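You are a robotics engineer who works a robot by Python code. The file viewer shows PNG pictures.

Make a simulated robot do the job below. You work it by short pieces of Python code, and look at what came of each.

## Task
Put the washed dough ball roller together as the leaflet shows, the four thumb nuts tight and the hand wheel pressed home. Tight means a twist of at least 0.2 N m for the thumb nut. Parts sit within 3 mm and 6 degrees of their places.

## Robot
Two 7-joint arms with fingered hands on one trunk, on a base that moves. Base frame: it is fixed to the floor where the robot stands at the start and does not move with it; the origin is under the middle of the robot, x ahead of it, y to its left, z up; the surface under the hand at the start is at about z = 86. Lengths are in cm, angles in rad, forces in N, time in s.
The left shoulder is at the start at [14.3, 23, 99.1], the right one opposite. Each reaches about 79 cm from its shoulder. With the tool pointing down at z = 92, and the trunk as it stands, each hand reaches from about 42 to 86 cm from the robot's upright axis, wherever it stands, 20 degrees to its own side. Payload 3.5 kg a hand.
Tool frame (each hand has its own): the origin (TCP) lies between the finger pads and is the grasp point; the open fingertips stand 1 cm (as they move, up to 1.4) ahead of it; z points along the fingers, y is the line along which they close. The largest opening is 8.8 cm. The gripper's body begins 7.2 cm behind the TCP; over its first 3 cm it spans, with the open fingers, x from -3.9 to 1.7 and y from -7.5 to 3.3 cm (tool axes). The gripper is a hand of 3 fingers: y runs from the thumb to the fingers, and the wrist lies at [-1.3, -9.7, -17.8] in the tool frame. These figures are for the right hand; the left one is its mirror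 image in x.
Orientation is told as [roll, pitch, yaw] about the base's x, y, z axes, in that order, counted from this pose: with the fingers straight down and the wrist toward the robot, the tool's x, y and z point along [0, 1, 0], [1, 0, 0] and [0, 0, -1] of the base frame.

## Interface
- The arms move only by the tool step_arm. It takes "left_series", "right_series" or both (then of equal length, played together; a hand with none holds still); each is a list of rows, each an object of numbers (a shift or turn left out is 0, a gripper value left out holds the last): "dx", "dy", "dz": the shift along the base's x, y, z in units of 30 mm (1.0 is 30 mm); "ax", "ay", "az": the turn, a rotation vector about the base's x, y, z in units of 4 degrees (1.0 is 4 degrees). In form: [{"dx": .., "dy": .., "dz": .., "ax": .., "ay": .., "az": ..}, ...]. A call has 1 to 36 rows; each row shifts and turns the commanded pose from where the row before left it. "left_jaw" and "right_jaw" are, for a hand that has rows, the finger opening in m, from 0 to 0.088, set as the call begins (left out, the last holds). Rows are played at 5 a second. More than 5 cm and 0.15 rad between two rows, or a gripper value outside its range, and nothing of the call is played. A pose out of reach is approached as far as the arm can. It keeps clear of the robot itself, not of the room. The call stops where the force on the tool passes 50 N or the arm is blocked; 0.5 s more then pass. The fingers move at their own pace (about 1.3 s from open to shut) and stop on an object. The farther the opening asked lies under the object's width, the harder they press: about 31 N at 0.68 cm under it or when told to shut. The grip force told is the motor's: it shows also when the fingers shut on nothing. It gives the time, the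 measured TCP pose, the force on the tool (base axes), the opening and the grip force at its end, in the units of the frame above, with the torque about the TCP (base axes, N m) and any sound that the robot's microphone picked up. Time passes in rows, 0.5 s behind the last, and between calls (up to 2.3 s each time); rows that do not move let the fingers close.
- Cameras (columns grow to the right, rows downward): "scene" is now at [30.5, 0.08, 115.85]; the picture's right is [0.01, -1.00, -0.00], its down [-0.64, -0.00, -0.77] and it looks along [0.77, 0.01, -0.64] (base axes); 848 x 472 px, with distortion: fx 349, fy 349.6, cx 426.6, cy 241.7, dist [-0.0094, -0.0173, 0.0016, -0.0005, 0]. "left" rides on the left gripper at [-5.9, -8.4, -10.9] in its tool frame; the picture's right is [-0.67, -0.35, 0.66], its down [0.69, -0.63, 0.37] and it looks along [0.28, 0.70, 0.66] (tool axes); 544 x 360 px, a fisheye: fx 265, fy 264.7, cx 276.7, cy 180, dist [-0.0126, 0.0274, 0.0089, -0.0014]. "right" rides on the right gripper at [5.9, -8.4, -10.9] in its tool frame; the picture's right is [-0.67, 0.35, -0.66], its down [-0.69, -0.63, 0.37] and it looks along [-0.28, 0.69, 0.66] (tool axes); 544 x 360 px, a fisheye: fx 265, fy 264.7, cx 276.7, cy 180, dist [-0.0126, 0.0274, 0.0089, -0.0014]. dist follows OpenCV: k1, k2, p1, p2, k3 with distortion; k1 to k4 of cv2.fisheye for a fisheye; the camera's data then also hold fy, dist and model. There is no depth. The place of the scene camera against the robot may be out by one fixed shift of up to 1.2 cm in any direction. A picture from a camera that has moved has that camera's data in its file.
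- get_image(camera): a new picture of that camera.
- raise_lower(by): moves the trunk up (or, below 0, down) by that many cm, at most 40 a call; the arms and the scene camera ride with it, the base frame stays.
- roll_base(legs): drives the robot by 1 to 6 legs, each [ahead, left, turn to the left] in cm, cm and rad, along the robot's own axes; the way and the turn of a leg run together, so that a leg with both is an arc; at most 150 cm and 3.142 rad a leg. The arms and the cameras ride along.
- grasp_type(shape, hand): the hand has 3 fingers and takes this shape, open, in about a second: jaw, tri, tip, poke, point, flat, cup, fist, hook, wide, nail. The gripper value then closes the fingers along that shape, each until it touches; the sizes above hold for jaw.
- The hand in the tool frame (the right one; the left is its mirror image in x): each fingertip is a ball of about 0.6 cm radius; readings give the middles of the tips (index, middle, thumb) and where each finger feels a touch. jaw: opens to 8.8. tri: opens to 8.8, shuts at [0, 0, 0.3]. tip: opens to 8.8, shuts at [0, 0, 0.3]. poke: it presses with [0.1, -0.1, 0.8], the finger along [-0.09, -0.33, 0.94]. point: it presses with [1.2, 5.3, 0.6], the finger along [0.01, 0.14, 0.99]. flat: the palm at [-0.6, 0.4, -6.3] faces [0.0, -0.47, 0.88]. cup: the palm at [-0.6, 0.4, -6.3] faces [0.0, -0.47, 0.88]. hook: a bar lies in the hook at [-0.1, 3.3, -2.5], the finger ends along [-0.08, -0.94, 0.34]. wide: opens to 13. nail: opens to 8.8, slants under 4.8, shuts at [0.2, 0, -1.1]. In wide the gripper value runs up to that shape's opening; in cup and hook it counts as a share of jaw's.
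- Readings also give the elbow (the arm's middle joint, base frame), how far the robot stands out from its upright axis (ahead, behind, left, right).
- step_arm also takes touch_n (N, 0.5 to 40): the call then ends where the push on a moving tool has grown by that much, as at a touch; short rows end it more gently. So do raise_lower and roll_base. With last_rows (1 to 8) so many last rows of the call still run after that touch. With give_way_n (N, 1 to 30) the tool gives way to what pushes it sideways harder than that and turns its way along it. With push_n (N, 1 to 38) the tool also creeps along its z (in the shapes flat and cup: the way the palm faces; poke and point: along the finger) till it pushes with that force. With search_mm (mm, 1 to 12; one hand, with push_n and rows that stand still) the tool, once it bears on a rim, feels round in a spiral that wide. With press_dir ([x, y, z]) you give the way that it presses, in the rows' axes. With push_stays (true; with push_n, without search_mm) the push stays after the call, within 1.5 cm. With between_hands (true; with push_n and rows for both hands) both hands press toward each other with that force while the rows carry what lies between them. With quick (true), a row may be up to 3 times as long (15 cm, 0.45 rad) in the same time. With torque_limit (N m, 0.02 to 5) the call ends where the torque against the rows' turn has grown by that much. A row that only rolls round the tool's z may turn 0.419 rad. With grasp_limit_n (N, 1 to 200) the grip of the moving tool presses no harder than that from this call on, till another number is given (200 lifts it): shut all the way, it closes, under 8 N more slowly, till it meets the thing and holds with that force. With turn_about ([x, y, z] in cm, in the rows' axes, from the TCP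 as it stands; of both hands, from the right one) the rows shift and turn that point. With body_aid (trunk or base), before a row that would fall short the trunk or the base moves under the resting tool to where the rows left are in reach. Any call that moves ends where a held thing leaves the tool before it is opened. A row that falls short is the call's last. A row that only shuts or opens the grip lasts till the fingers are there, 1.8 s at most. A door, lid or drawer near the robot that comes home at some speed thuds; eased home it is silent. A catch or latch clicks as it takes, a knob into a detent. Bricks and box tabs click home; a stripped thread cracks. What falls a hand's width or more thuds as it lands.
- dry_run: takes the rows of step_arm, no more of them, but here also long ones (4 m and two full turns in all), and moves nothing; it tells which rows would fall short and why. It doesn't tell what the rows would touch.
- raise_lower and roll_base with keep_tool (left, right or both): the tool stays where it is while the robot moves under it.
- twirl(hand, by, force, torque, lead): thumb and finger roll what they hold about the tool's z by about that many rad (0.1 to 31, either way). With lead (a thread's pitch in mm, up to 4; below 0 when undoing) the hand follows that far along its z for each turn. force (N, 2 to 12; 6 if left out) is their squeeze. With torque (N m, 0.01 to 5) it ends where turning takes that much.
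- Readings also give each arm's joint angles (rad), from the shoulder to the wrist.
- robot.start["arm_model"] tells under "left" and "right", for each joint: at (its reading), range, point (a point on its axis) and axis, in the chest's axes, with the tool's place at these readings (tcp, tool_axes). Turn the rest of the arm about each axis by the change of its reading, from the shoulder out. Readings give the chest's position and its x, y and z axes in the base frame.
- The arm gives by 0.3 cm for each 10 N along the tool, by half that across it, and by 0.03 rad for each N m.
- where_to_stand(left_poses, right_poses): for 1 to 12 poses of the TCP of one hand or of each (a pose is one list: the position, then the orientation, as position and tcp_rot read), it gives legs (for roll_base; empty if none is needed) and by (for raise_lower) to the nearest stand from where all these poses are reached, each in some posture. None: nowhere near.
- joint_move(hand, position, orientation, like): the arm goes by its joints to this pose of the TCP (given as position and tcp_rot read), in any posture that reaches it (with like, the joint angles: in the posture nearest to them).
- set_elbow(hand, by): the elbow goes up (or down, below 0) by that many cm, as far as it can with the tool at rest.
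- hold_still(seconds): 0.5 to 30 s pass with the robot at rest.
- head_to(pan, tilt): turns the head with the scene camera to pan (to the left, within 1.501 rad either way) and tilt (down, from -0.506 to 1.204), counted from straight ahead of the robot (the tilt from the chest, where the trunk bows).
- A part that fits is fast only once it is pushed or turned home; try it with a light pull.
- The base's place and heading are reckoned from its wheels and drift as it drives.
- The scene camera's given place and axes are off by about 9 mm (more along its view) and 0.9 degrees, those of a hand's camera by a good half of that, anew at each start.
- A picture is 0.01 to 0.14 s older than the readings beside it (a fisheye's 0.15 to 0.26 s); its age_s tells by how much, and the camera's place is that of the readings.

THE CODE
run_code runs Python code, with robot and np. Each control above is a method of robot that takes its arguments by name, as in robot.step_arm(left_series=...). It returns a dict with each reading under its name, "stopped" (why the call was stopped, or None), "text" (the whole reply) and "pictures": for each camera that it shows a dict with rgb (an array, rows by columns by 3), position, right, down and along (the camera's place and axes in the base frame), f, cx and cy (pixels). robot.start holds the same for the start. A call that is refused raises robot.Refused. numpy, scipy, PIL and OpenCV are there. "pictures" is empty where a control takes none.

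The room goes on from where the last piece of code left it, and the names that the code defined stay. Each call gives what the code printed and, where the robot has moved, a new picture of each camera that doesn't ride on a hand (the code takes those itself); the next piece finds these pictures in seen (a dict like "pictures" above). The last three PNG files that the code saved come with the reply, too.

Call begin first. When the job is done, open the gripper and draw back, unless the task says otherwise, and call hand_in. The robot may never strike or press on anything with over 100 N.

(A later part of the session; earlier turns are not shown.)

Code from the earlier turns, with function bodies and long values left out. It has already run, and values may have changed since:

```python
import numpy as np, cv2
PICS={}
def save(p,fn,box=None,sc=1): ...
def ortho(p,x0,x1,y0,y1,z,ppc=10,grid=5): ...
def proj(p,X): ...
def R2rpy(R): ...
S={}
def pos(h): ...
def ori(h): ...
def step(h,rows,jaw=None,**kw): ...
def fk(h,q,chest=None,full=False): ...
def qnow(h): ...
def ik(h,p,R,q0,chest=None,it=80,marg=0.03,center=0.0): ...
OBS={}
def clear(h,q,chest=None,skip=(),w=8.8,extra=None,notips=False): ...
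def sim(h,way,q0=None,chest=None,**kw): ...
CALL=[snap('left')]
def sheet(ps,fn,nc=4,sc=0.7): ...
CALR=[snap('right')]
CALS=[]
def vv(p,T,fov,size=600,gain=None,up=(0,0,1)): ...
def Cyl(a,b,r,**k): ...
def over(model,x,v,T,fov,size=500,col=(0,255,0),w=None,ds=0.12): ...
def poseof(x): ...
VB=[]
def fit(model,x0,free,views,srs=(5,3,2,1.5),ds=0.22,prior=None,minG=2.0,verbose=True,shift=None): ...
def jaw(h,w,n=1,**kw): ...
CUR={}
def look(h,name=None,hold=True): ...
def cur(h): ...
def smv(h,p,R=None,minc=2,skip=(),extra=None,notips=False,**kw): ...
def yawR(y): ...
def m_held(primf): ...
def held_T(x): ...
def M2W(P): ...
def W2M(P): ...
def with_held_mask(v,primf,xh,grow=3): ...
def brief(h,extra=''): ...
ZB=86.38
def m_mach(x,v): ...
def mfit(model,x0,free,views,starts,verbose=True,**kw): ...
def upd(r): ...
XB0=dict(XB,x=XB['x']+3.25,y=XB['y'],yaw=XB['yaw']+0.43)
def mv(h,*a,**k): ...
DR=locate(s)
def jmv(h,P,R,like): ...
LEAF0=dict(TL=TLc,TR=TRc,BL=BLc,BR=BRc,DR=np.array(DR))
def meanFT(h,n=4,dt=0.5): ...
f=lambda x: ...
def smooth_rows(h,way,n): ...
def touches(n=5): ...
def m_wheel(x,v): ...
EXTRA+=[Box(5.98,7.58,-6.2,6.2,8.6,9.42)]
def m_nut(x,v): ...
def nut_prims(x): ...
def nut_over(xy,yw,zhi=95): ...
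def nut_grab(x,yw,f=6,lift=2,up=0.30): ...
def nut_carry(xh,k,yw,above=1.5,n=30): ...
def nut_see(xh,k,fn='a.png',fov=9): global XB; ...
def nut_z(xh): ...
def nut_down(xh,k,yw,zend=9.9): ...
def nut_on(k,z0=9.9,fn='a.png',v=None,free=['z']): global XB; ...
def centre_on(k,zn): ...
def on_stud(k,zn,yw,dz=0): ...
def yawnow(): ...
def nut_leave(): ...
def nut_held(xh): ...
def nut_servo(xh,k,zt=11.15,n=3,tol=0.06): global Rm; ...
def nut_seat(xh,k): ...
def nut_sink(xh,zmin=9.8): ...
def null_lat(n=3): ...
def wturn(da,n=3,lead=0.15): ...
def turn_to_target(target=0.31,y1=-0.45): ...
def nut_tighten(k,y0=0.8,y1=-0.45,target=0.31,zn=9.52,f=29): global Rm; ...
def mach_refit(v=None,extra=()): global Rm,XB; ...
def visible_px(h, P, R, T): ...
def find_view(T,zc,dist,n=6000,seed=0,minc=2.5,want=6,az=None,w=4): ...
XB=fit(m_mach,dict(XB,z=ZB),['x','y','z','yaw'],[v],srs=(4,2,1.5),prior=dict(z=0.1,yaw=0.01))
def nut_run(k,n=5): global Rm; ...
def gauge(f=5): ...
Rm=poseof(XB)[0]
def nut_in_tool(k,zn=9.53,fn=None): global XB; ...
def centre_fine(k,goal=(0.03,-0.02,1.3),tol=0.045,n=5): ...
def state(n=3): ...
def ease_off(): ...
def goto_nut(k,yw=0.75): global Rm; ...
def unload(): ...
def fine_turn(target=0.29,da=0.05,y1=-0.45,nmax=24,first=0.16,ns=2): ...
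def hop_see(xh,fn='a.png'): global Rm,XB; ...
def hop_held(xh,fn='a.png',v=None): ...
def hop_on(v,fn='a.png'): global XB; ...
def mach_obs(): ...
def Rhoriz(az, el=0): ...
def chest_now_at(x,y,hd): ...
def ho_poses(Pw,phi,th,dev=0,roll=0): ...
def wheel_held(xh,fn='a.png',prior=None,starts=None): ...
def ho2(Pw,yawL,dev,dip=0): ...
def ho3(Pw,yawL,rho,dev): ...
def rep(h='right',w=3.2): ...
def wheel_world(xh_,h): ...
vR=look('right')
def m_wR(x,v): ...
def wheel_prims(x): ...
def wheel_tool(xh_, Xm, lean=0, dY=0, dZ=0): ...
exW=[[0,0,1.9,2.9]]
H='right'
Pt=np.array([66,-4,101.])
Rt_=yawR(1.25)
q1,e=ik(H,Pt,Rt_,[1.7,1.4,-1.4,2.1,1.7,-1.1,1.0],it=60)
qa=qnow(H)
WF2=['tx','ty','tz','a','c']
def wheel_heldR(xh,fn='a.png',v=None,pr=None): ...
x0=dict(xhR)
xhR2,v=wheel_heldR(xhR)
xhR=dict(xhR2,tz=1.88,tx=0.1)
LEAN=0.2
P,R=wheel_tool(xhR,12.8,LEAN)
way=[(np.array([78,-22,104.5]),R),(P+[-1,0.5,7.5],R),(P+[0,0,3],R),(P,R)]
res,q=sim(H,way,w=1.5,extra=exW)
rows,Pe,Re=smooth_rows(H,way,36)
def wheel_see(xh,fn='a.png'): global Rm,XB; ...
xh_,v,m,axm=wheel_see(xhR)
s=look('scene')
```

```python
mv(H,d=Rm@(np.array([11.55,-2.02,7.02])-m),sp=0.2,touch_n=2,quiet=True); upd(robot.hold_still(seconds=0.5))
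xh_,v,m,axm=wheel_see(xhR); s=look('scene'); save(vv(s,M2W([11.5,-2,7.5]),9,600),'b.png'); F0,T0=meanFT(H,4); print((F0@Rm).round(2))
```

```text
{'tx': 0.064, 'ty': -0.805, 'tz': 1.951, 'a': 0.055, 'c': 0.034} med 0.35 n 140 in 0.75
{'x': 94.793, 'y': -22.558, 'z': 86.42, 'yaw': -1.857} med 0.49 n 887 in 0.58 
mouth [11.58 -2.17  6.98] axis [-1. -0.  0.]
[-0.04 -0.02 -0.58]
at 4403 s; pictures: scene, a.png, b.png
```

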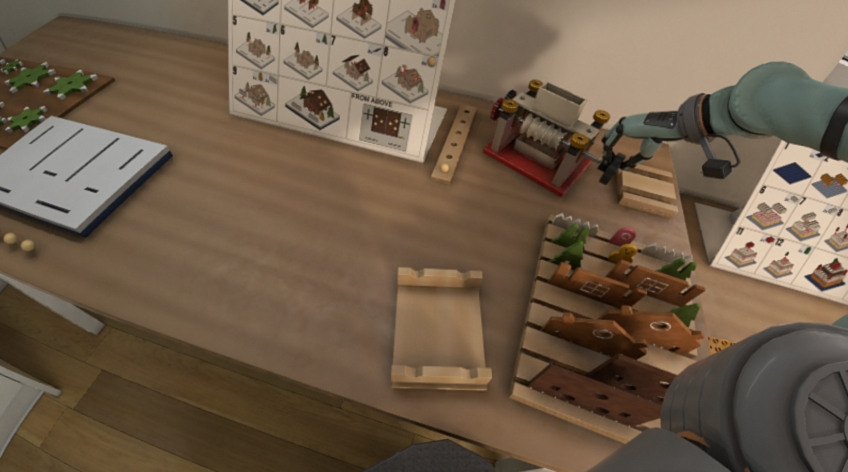

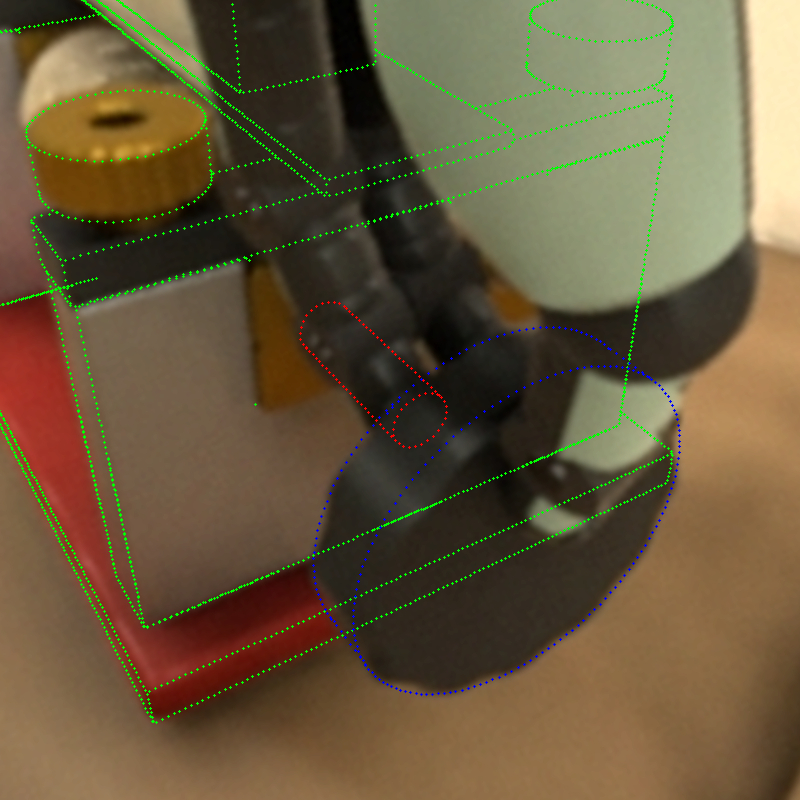

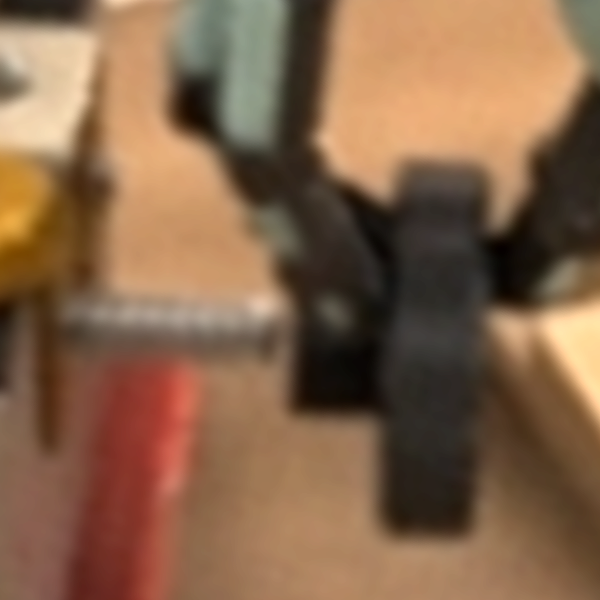

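```python
def stepM(d,n=2,**kw):
    d=Rm@np.array(d,float); r=step(H,[dict(dx=float(d[0]/3/n),dy=float(d[1]/3/n),dz=float(d[2]/3/n))]*n+[{}],**kw); CUR.pop(H,None); return r
def mouth_now(xh):
    Rh,th=held_T(xh); return W2M(pos(H)+ori(H)@(th+Rh[:,2]*xh['Hh']))
def feed(xh,n,dx=0.15,fmax=2.5):
    F=meanFT(H,2)[0]@Rm-[0,0,-0.55]
    for i in range(n):
        lat=np.clip(np.where(np.abs(F[1:])>0.5,F[1:],0)*0.03,-0.06,0.06)
        r=stepM([-dx,lat[0],lat[1]]); F,T=meanFT(H,2); F=F@Rm-[0,0,-0.55]; print(mouth_now(xh).round(2),F.round(2),(T@Rm).round(2),[l for l in r['text'].split('\n') if 'heard' in l])
        if F[0]>fmax: return False
    return True
stepM([0,0.13,0.09]); feed(xh_,7)
xh2,v,m,axm=wheel_see(xh_); s=look('scene'); save(vv(s,M2W([11.5,-2,7.5]),9,600),'b.png')
```

```text
[11.37 -1.86  6.92] [ 0.33 -0.1  -0.08] [-0.01  0.02 -0.  ] []
[11.3  -1.8   6.98] [-0.03 -0.06  0.19] [-0.01  0.   -0.  ] []
[11.25 -1.79  6.96] [-0.23 -0.18  0.14] [-0.  0.  0.] []
[10.93 -1.74  6.93] [0.13 0.16 0.04] [-0.02 -0.02  0.  ] []
[10.85 -1.82  7.03] [ 0.08  0.07 -0.14] [ 0.03 -0.02 -0.  ] []
[10.79 -1.81  7.04] [ 0.14 -0.06  0.01] [-0.02 -0.   -0.01] []
[10.61 -1.85  7.  ] [-0.32  0.34  0.03] [-0.02  0.   -0.02] []
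{'tx': 0.159, 'ty': -0.778, 'tz': 1.989, 'a': 0.062, 'c': 0.035} med 0.41 n 136 in 0.70
{'x': 94.874, 'y': -22.559, 'z': 86.416, 'yaw': -1.858} med 0.51 n 881 in 0.56 
mouth [10.55 -2.03  7.02] axis [-1. -0. -0.]
at 4417 s; pictures: scene, a.png, b.png
```

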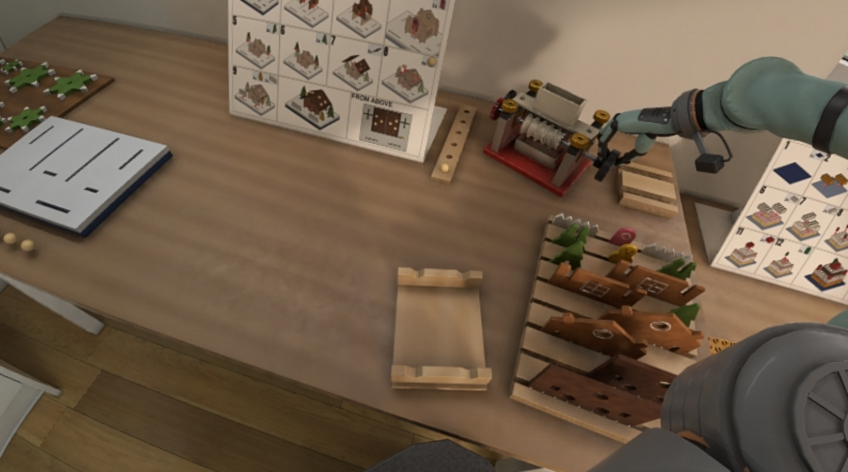

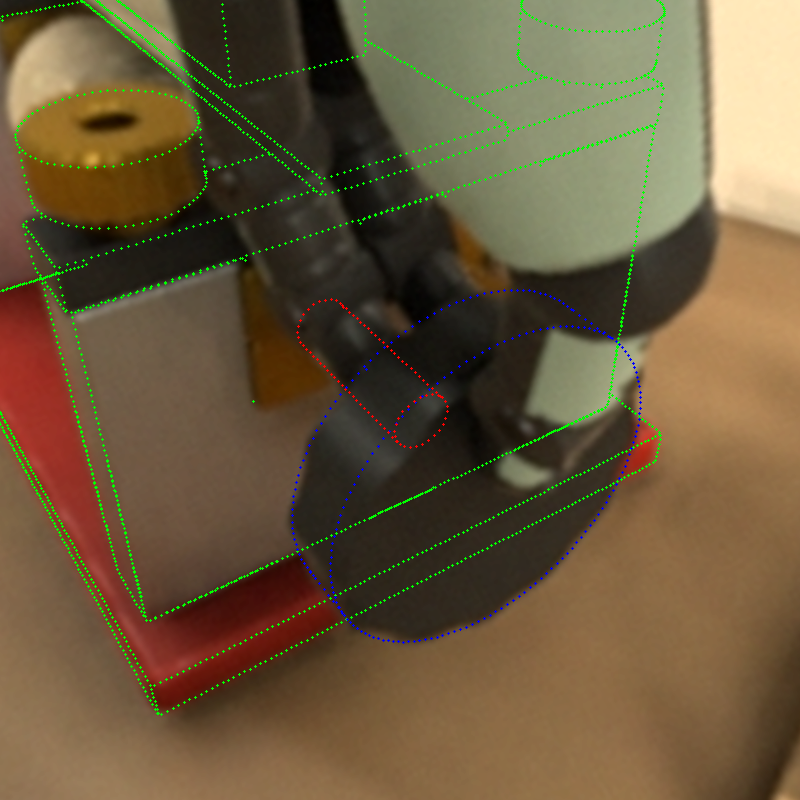

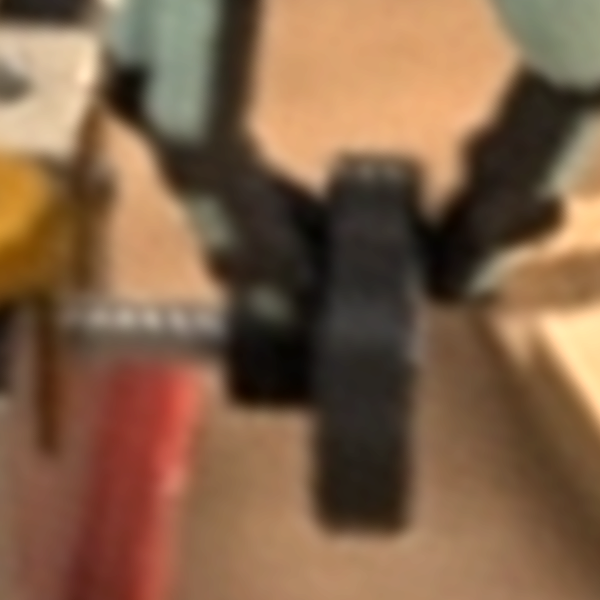

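```python
xh_=xh2; feed(xh_,9,fmax=2.5)
xh2,v,m,axm=wheel_see(xh_); s=look('scene'); save(vv(s,M2W([10.5,-2,7.5]),9,600),'b.png'); print(S.get(H+'_touch'))
```

```text
[10.33 -1.96  6.91] [-0.03  0.12 -0.07] [-0.01 -0.    0.  ] []
[10.38 -2.06  6.82] [ 0.28 -0.06  0.07] [ 0.02 -0.03 -0.  ] []
[10.31 -1.95  7.  ] [0.07 0.35 0.26] [ 0.   -0.01 -0.01] []
[10.07 -1.97  7.11] [-0.26 -0.13  0.06] [ 0.01  0.03 -0.02] []
SOUND heard: snap
[ 9.99 -2.12  6.96] [ 1.01 -0.11  0.08] [ 0.   -0.03 -0.03] ['heard: snap']
[ 9.73 -2.06  6.94] [ 3.45 -0.38 -0.01] [ 0.   -0.01  0.  ] []
{'tx': 0.04, 'ty': -0.781, 'tz': 2.144, 'a': 0.091, 'c': 0.049} med 0.32 n 127 in 0.76
{'x': 94.853, 'y': -22.576, 'z': 86.401, 'yaw': -1.859} med 0.42 n 896 in 0.66 
mouth [ 9.68 -1.88  6.74] axis [-1.    0.02 -0.03]
[[0.64, 0.59, 0.24], [-0.8, 0.55, 0.21], [0.02, -0.91, 0.28]]
at 4430 s; pictures: scene, a.png, b.png
```

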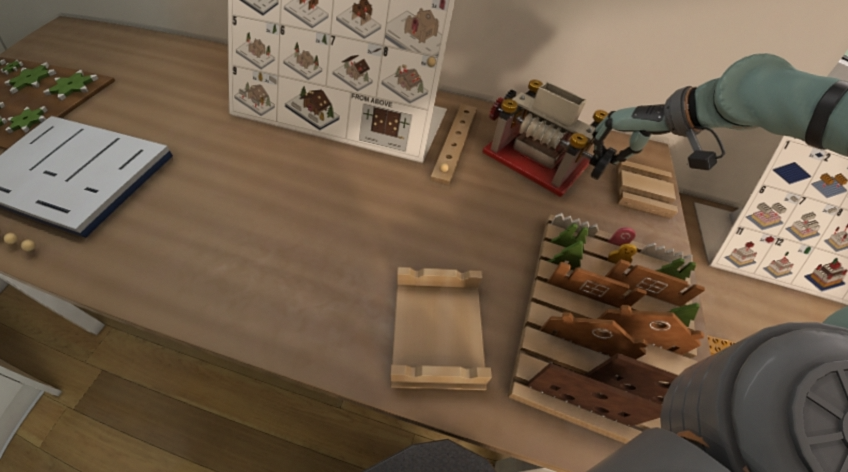

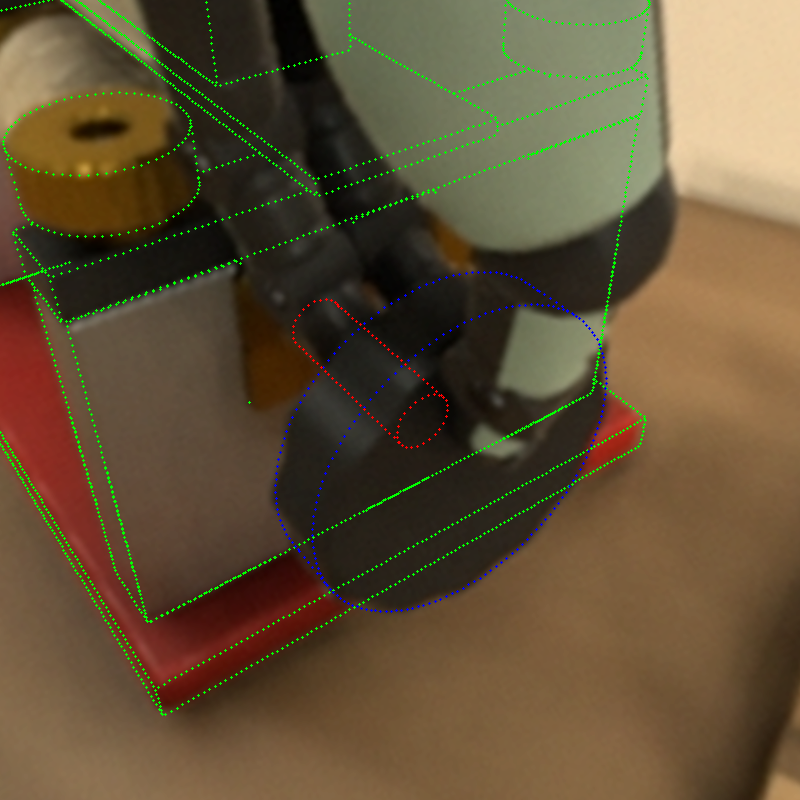

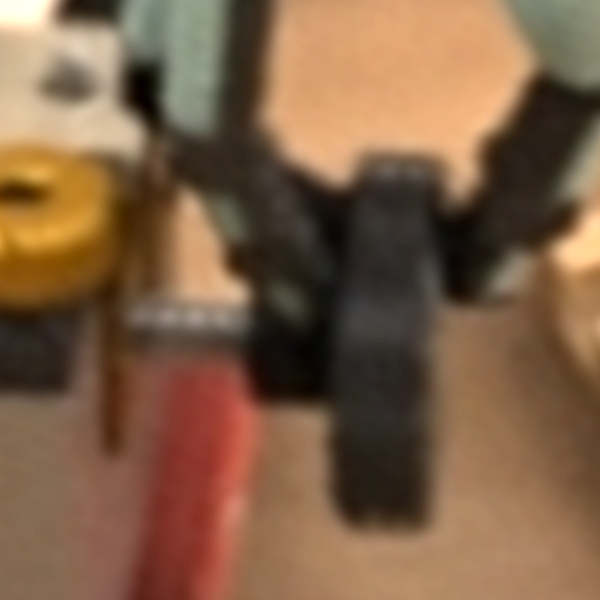

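```python
def gap_scene(n=3,fn=None):
    # distance along the shaft from the bearing's flange to the wheel's hub and to the disc's outer face, in the scene camera
    ims=[look('scene') for i in range(n)]; Xs=np.arange(7,14.01,0.02); out=[]
    for dz in (-0.85,-2.2):
        pr=np.mean([cv2.remap(s['rgb'].astype('f4'),*[proj(s,M2W(np.c_[Xs,np.full(len(Xs),-2.02),np.full(len(Xs),7.02+dz+o)])).astype('f4')[None,:,i] for i in (0,1)],cv2.INTER_CUBIC)[0] for s in ims for o in (-0.08,0,0.08)],0)
        g=np.gradient(pr[:,0]); out.append((Xs[np.argmin(np.where(Xs>8.7,g,0))].round(2),Xs[np.argmax(np.where(Xs>11,g,0))].round(2)))
    if fn: save(vv(ims[0],M2W([10.5,-2,7.5]),9,600),fn)
    return [tuple(map(float,o)) for o in out]
print(gap_scene())
step(H,[{}],jaw=0,grasp_limit_n=20); upd(robot.hold_still(seconds=1)); print(S[H+'_gripper_force'])
for i in range(8):
    r=stepM([-0.12,0,0]); F,T=meanFT(H,2); print(mouth_now(xh_).round(2),(F@Rm).round(1),(T@Rm).round(2),S[H+'_gripper_force'],S.get(H+'_touch'),gap_scene(2))
    if (F@Rm)[0]>11: break
print(gap_scene(3,'a.png'))
```

```text
[(9.74, 12.48), (10.96, 12.52)]
20.1
[ 9.68 -1.99  6.93] [ 7.3 -0.9  1.7] [-0.02 -0.03 -0.01] 19.8 [[0.75, 0.62, 0.19], [-0.75, 0.64, 0.3], [0.03, -0.9, 0.28]] [(9.66, 12.48), (10.92, 12.6)]
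[ 9.66 -1.95  6.9 ] [ 9.  -0.7  0.8] [-0.03 -0.05 -0.02] 20.0 [[0.68, 0.6, 0.24], [-0.81, 0.54, 0.23], [-0.01, -0.89, 0.35]] [(9.68, 12.5), (10.92, 12.44)]
[ 9.63 -1.94  6.92] [ 9.6 -0.8  0.9] [-0.02 -0.05 -0.07] 19.8 [[0.68, 0.61, 0.29], [-0.79, 0.49, 0.28], [-0.11, -1.03, 0.28]] [(9.72, 12.54), (10.96, 12.48)]
[ 9.72 -2.    6.96] [12.  -0.9  2.4] [ 0.01 -0.06 -0.03] 19.7 [[0.6, 0.49, 0.2], [-0.66, 0.44, 0.29], [-0.08, -1.02, 0.3]] [(9.74, 12.46), (10.96, 12.52)]
[(9.74, 12.46), (10.96, 12.52)]
at 4446 s; pictures: scene, a.png
```

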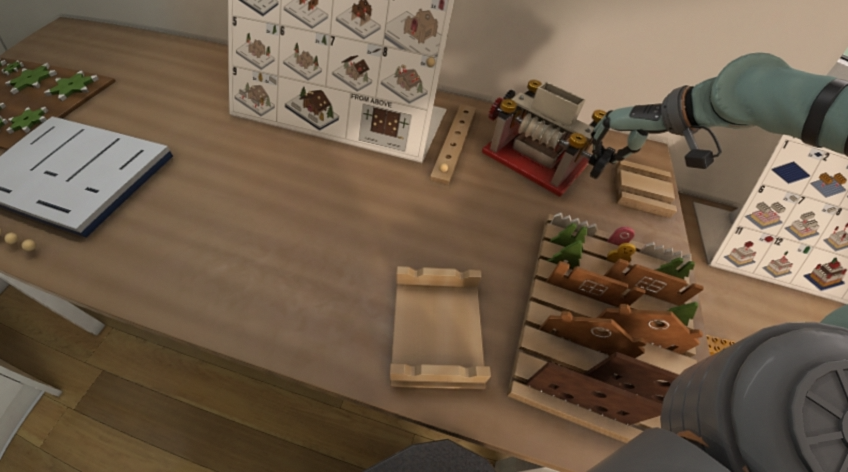

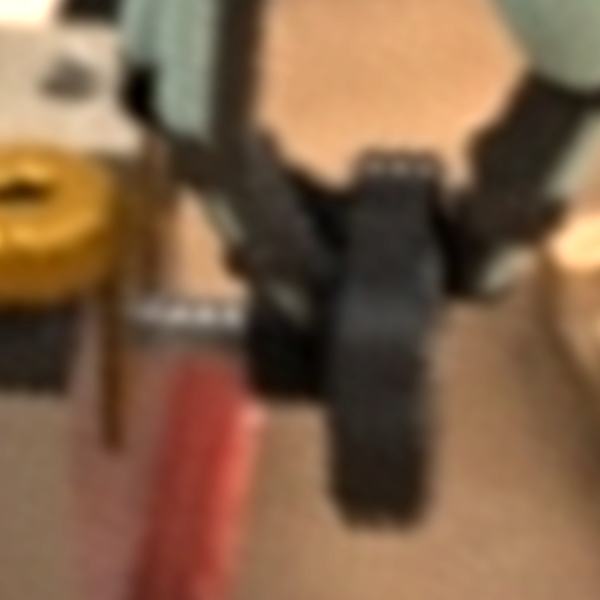

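```python
for i in range(10):
    r=stepM([0.14,0,0]); F,T=meanFT(H,2); print(mouth_now(xh_).round(2),(F@Rm).round(1),gap_scene(2),[l for l in r['text'].split('\n') if 'heard' in l])
    if (F@Rm)[0]<-4: break
```

```text
[ 9.76 -1.97  6.98] [10.1 -1.   0.9] [(9.7, 12.42), (10.9, 12.48)] []
[ 9.84 -1.91  6.92] [ 7.7 -0.5  0.2] [(9.64, 12.48), (10.92, 12.44)] []
[ 9.88 -1.91  6.92] [ 6.7  0.1 -0.1] [(9.64, 12.5), (10.9, 12.46)] []
[ 9.91 -2.01  6.97] [ 3.6 -0.2 -0.5] [(9.64, 12.48), (10.92, 12.54)] []
[ 9.93 -2.02  6.99] [ 1.6 -0.1 -0.7] [(9.68, 12.46), (10.92, 12.54)] []
[ 9.95 -1.98  6.94] [-0.8  0.  -0.5] [(9.66, 12.48), (10.9, 12.48)] []
[10.14 -2.08  6.92] [-0.8  0.6 -0.9] [(9.88, 12.7), (11.14, 12.68)] []
[10.24 -1.97  6.93] [-1.2  0.2 -1.3] [(10.02, 12.84), (11.22, 12.82)] []
[10.33 -1.88  7.02] [-5.3 -0.6 -1.5] [(9.96, 12.84), (11.22, 12.78)] []
at 4472 s; pictures: scene
```

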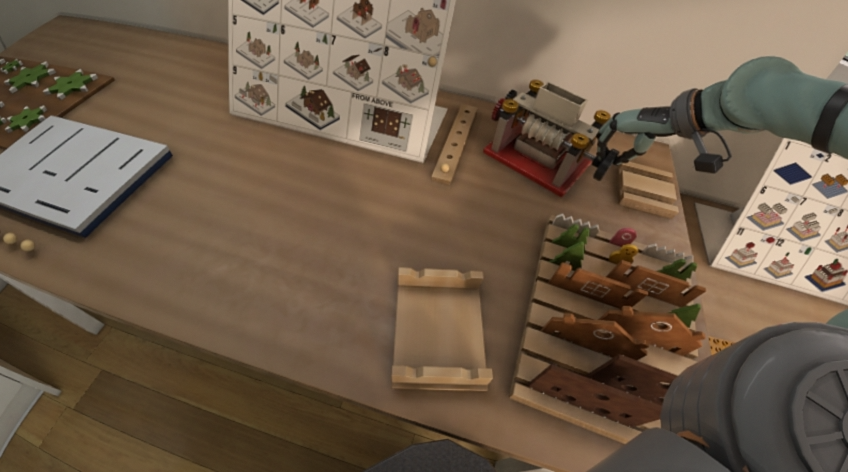

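```python
for i in range(3):
    r=stepM([-0.1,0,0]); F,T=meanFT(H,2); print(mouth_now(xh_).round(2),(F@Rm).round(1),gap_scene(2))
    if (F@Rm)[0]>-0.5: break
print(LEAF0 if not isinstance(LEAF0,dict) else {k:np.round(q,2) if np.ndim(q)<3 and not isinstance(q,dict) else None for k,q in LEAF0.items()})
Tl=np.array([54.5,-2.0,90.5])
cands=[]
for nm,lst in (('CALL',CALL),('CALR',CALR),('CALS',CALS),('PICS',list(PICS.values())),('x',[globals()[k] for k in ('qt','q2','pL0','h2','h3') if isinstance(globals()[k],dict)])):
    for i,p_ in enumerate(lst):
        if not isinstance(p_,dict) or 'rgb' not in p_: continue
        uv=proj(p_,Tl)[0]; h_,w_=p_['rgb'].shape[:2]
        if 20<uv[0]<w_-20 and 20<uv[1]<h_-20 and p_['position'][0]<56: cands.append((np.linalg.norm(Tl-p_['position'])/p_['f'],nm,i,p_))
cands.sort(key=lambda t:t[0]); print([(round(c[0],3),c[1],c[2]) for c in cands[:12]])
sheet([vv(c[3],Tl,16,400) for c in cands[:12]],'a.png',4,0.9)
```

```text
[10.31 -1.85  6.99] [-2.8 -0.4 -1.5] [(9.98, 12.86), (11.26, 12.82)]
[10.23 -1.87  6.91] [-1.3  0.1 -0.7] [(10.02, 12.86), (11.26, 12.84)]
[10.22 -1.85  6.91] [-0.1  0.  -0.6] [(10.02, 12.82), (11.28, 12.84)]
{'TL': array([ 63.39,  35.6 , 112.51]), 'TR': array([ 67.66,  -6.25, 112.36]), 'BL': array([48.35, 33.98, 86.25]), 'BR': array([52.71, -7.87, 86.26]), 'DR': array([-0.65,  1.16,  0.01])}
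[(np.float64(0.1), 'PICS', 3), (np.float64(0.1), 'PICS', 0), (np.float64(0.109), 'PICS', 1), (np.float64(0.12), 'CALL', 11), (np.float64(0.135), 'x', 2), (np.float64(0.137), 'CALL', 9), (np.float64(0.138), 'CALL', 5), (np.float64(0.144), 'PICS', 16), (np.float64(0.149), 'PICS', 15), (np.float64(0.151), 'CALR', 7), (np.float64(0.155), 'CALL', 3), (np.float64(0.157), 'CALR', 1)]
at 4480 s; pictures: scene, a.png
```

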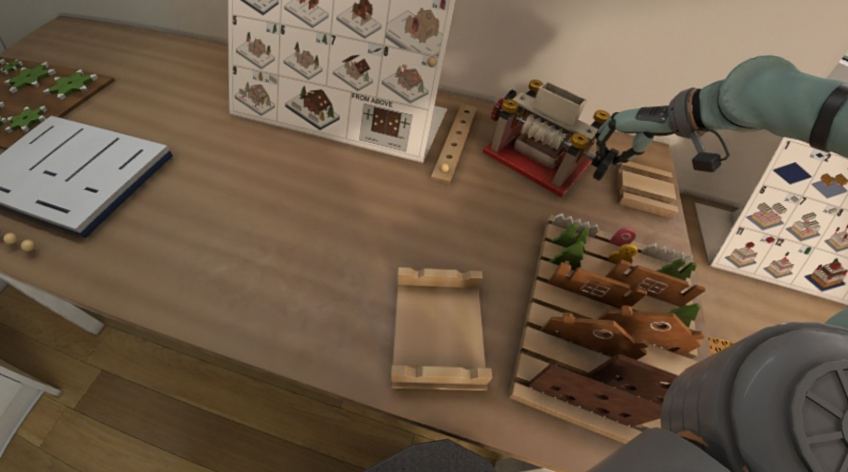

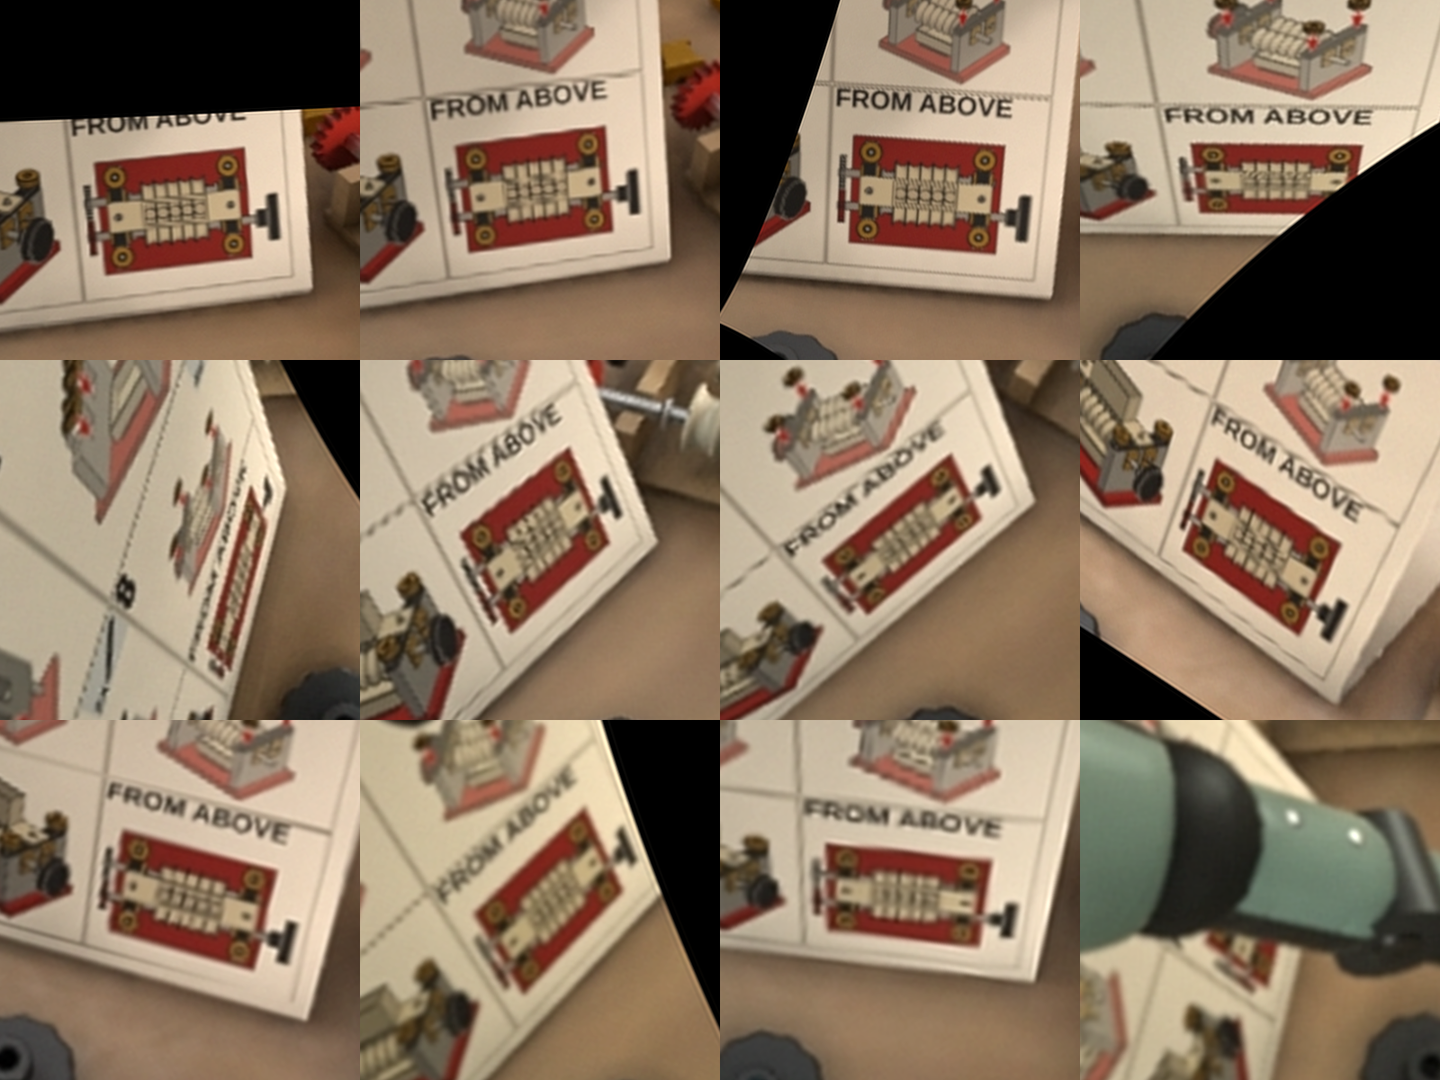

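```python
ws=[vv(c[3],Tl,16,1000) for c in cands[:3]]
pts0=[[(114,177),(228,167),(234,245),(122,257)],[(478-360,162),(589-360,144),(594-360,218),(485-360,235)],[(870-720,152),(985-720,160),(979-720,237),(865-720,229)]]
outs=[]
for w,pp in zip(ws,pts0):
    im=w['rgb'].astype('f4'); P_=[]
    for (u,v_) in pp:
        u,v_=u/0.36,v_/0.36
        for it in range(6):
            Y,X=np.mgrid[0:1000,0:1000]; m_=((X-u)**2+(Y-v_)**2<30**2); wt=np.clip(im[...,1]-im[...,2]-25,0,None)*m_; u,v_=(wt*X).sum()/wt.sum(),(wt*Y).sum()/wt.sum()
        P_.append((u,v_))
    ppc=45; dst=np.array([[(a+12)*ppc,(8-b)*ppc] for a,b in [(-6.78,4.78),(6.78,4.78),(6.78,-4.78),(-6.78,-4.78)]],'f4')
    o=cv2.warpPerspective(w['rgb'],cv2.getPerspectiveTransform(np.array(P_,'f4'),dst),(27*ppc,16*ppc),flags=cv2.INTER_CUBIC); outs.append(o)
    Xs=np.arange(27*ppc)/ppc-12
    for Y_ in (-2.02-0.85,-2.02+0.85,-2.02-2.0,-2.02+2.0):
        r_=int((8-Y_)*ppc); g=np.gradient(cv2.GaussianBlur(o[r_-4:r_+5].astype('f4').mean(0)[:,0][None],(0,0),2)[0])
        print(Y_,'dark starts',Xs[np.argmin(np.where(Xs>9.3,g,0))].round(2),'ends',Xs[np.argmax(np.where((Xs>11.5)&(Xs<14),g,0))].round(2),end=' | ')
    r_=int((8-6.3)*ppc); g=np.gradient(o[r_-2:r_+3].astype('f4').mean(0)[:,1]); print('base',Xs[np.argmin(np.where(Xs<-8.3,g,0))].round(2),Xs[np.argmax(np.where(Xs>8.3,g,0))].round(2))
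o=np.mean(outs,0).astype('u1').copy()
for X in range(8,14): cv2.line(o,((X+12)*ppc,560),((X+12)*ppc,700),(0,120,255),1); cv2.putText(o,str(X),((X+12)*ppc-8,715),0,0.5,(0,0,255),1)
save(o,'a.png')
```

```text
-2.87 dark starts 9.6 ends 12.58 | -1.17 dark starts 9.78 ends 12.49 | -4.02 dark starts 11.13 ends 12.56 | -0.020000000000000018 dark starts 11.16 ends 12.6 | base -9.09 8.98
-2.87 dark starts 9.73 ends 12.49 | -1.17 dark starts 9.76 ends 12.53 | -4.02 dark starts 11.24 ends 12.47 | -0.020000000000000018 dark starts 11.11 ends 12.56 | base -8.98 9.11
-2.87 dark starts 9.71 ends 12.56 | -1.17 dark starts 9.71 ends 12.56 | -4.02 dark starts 11.11 ends 12.64 | -0.020000000000000018 dark starts 11.11 ends 12.6 | base -9.07 8.98
at 4480 s; pictures: a.png
```

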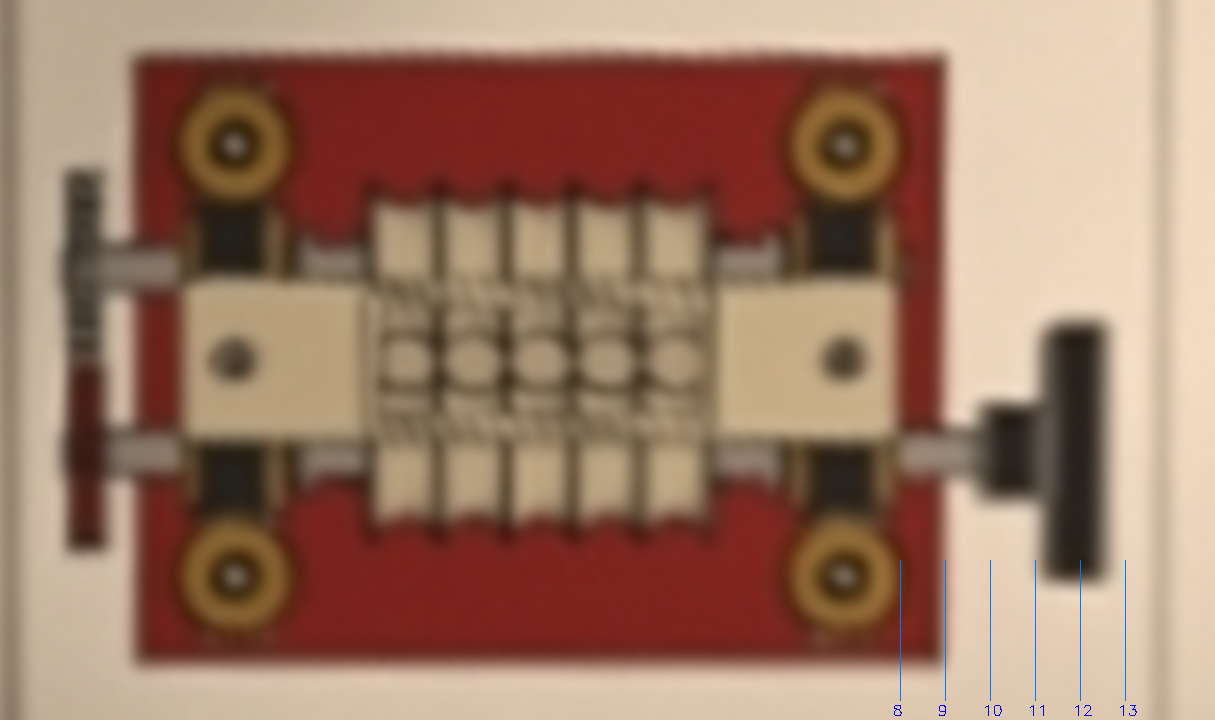

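```python
for i in range(6):
    r=stepM([-0.07,0,0]); F,T=meanFT(H,1); g=gap_scene(3); mid=(g[0][0]+g[0][1]+g[1][0]+g[1][1])/4; print((F@Rm).round(1),g,round(mid,2))
    if mid<11.60: break   # play runs from 11.39 to 11.73
step(H,[{}],jaw=0,grasp_limit_n=4); jaw(H,2.4,n=4); CUR.pop(H,None); print(S.get(H+'_touch'),meanFT(H,1)[0],S[H+'_fingertips'],gap_scene(3))
```

```text
[ 0.6 -0.3 -1.1] [(9.9, 12.74), (11.28, 12.82)] 11.69
[ 1.4 -0.1 -0.7] [(9.88, 12.72), (11.12, 12.68)] 11.6
[ 0.6 -0.3 -0.6] [(9.84, 12.72), (11.1, 12.64)] 11.58
None [ 0.11 -0.07 -0.19] [[0.81, 1.84, 0.31], [-0.67, 1.79, 0.3], [-0.02, -1.93, 0.28]] [(9.84, 12.58), (11.1, 12.68)]
at 4493 s; pictures: scene
```

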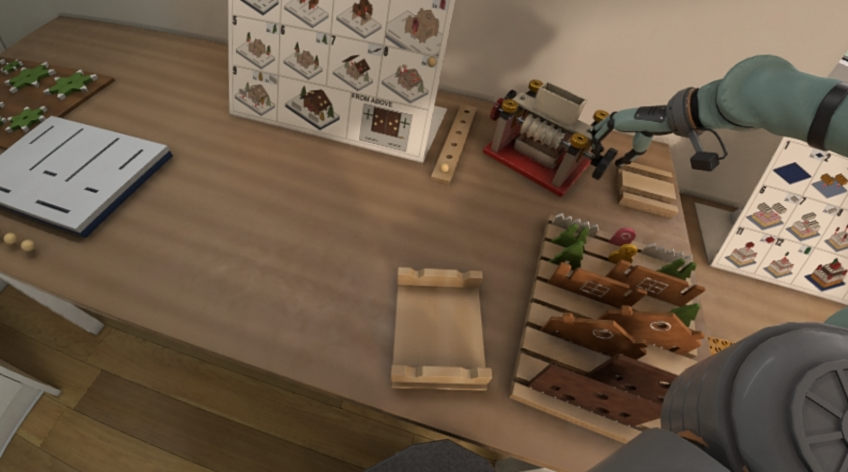

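```python
r=mv(H,d=-ori(H)[:,2]*6,sp=0.4,touch_n=2.5,quiet=True); assert not r['stopped']
EXTRA.append(Cyl([11.2,-2.02,7.02],[12.45,-2.02,7.02],2.78)); EXTRA.append(Cyl([9.8,-2.02,7.02],[11.2,-2.02,7.02],1.1))
_mo2=mach_obs
def mach_obs():
    _mo2(); R,t=poseof(XB); OBS['wheel']=(M2W([11.2,-2.02,7.02]),np.array([1.4,2.85,2.85]),R)
mach_obs(); jaw(H,4,n=3)
smv(H,cur(H)[0]+[0,0,4],sp=1,quiet=True,minc=1); smv(H,M2W([6,-1,19]),yawR(0.9),sp=1.5,quiet=True,minc=1.5)
v=mach_refit(); save(over(m_mach,XB,v,M2W([1,0,7]),30,1000),'a.png'); s=look('scene'); save(vv(s,M2W([1,0,7]),30,800),'b.png')
```

```text
{'x': 94.886, 'y': -22.553, 'z': 86.405, 'yaw': -1.854} med 0.50 n 1479 in 0.59
shift 5.08 turn deg -23.5
at 4501 s; pictures: scene, a.png, b.png
```

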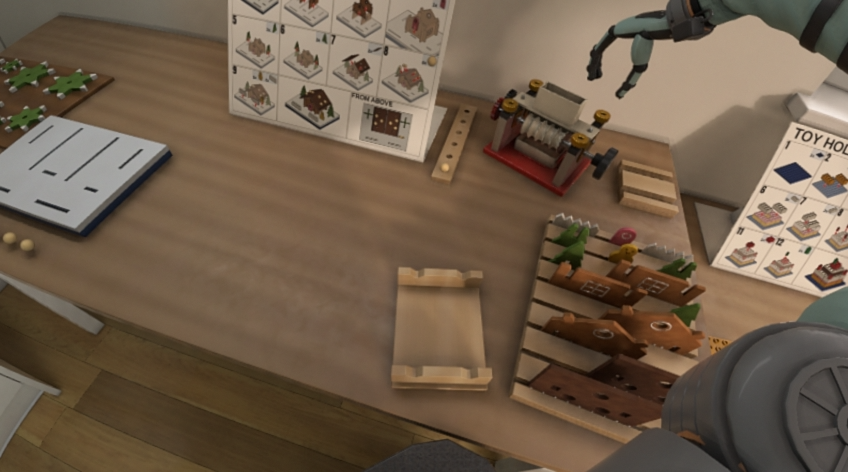

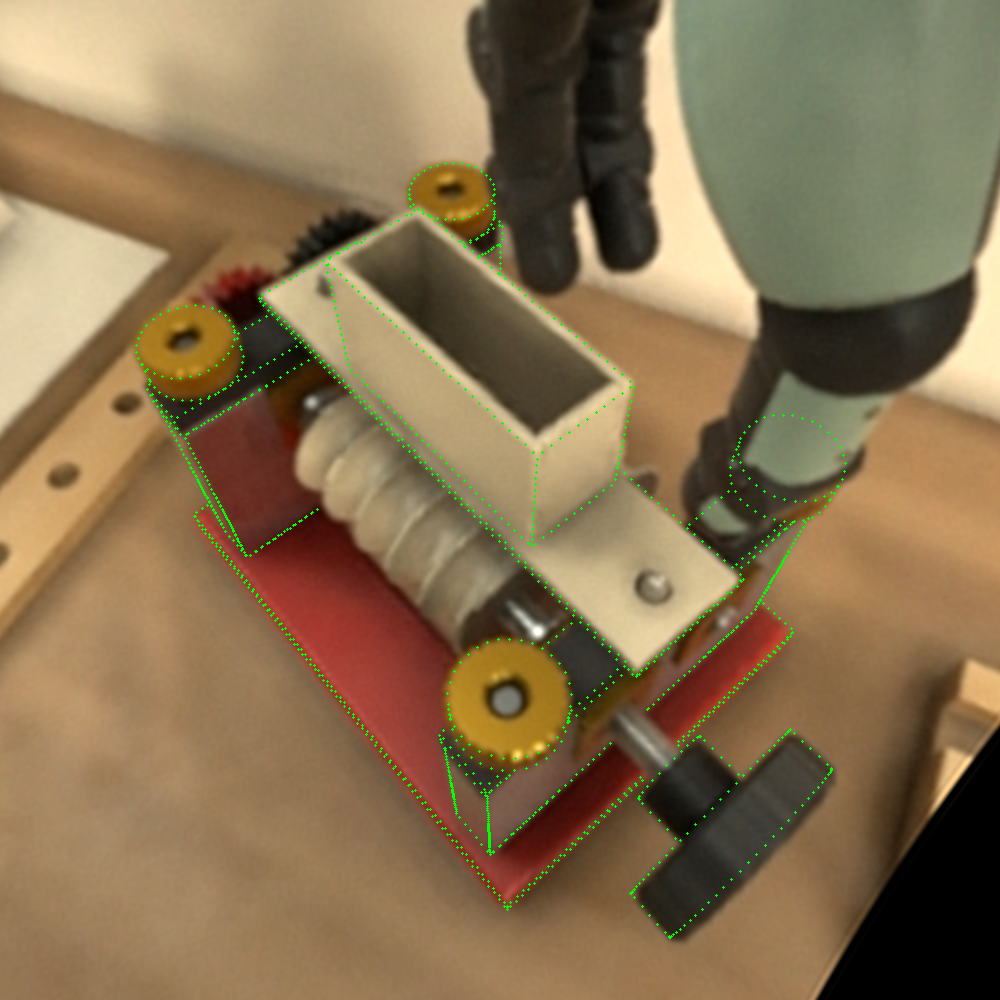

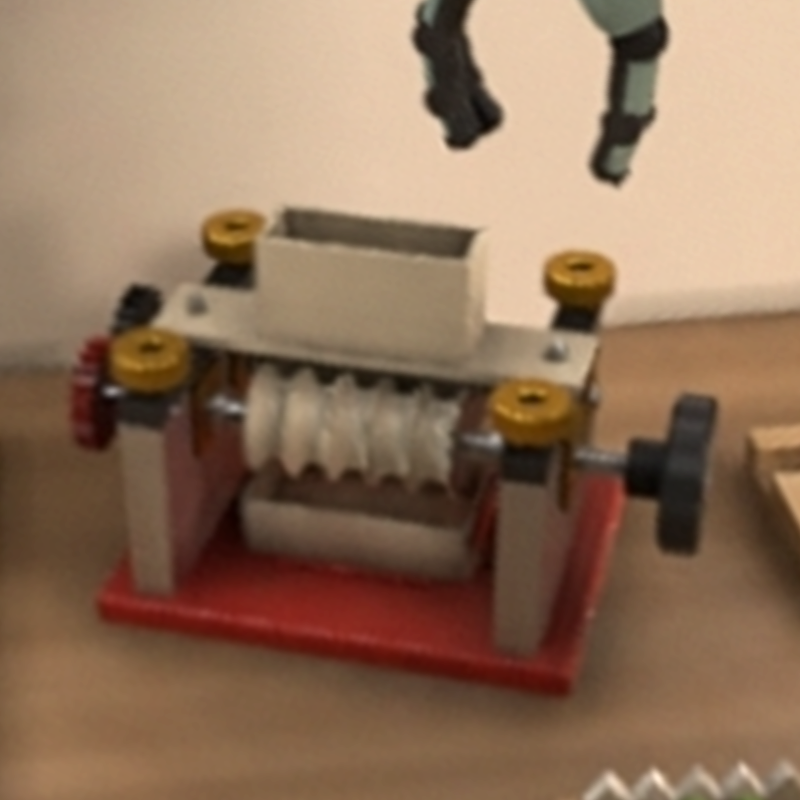

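```python
print(DR,XB0['x'],XB0['y'],XB0['yaw'])
T_=np.array([98,-22,87.]); L_=[]
for nm,lst in (('PICS',list(PICS.items())),('VB',list(enumerate(VB))),('CALS',list(enumerate(CALS)))):
    for i,p_ in lst:
        if not isinstance(p_,dict) or 'rgb' not in p_: continue
        uv=proj(p_,T_)[0]; h_,w_=p_['rgb'].shape[:2]
        if 20<uv[0]<w_-20 and 20<uv[1]<h_-20: L_.append((nm,i,p_)); print(nm,i,np.round(p_['position'],0))
ims=[]
for nm,i,p_ in L_[:11]+[('now','',s)]:
    im=ortho(p_,75,115,-52,0,87.0,ppc=7); cv2.putText(im,nm+str(i),(5,270),0,0.6,(255,255,255),2); ims.append(im)
sheet(ims,'a.png',4,1)
```

```text
[-0.65  1.16  0.01] 99.94435720156783 -22.11182767801831 -1.4441268551843134
PICS s0 [ 30.   0. 116.]
PICS sR [ 28.  -8. 117.]
PICS h0 [  9.   0. 156.]
PICS hR [  8.  -5. 156.]
PICS hL [  8.   5. 156.]
PICS l1 [ 40.  13. 157.]
PICS r1 [ 34. -13. 161.]
PICS body1 [ 29.  32. 149.]
PICS h2 [ 23.  10. 151.]
PICS bl1 [ 60.  53. 139.]
PICS h3 [ 27. -13. 153.]
PICS sw [ 36. -21. 133.]
PICS floor2 [ -3.  -2. 151.]
VB 0 [ 77. -29. 114.]
VB 1 [ 87. -21. 114.]
VB 2 [ 90. -30. 114.]
VB 3 [ 90. -15. 114.]
VB 4 [ 87. -40. 114.]
VB 5 [ 87. -47. 114.]
CALS 0 [ 23.  10. 151.]
CALS 1 [ 23.  14. 153.]
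CALS 2 [ 20.   7. 149.]
CALS 3 [ 23.   5. 153.]
CALS 4 [ 19.  13. 149.]
CALS 5 [ 20.   9. 148.]
at 4501 s; pictures: a.png
```

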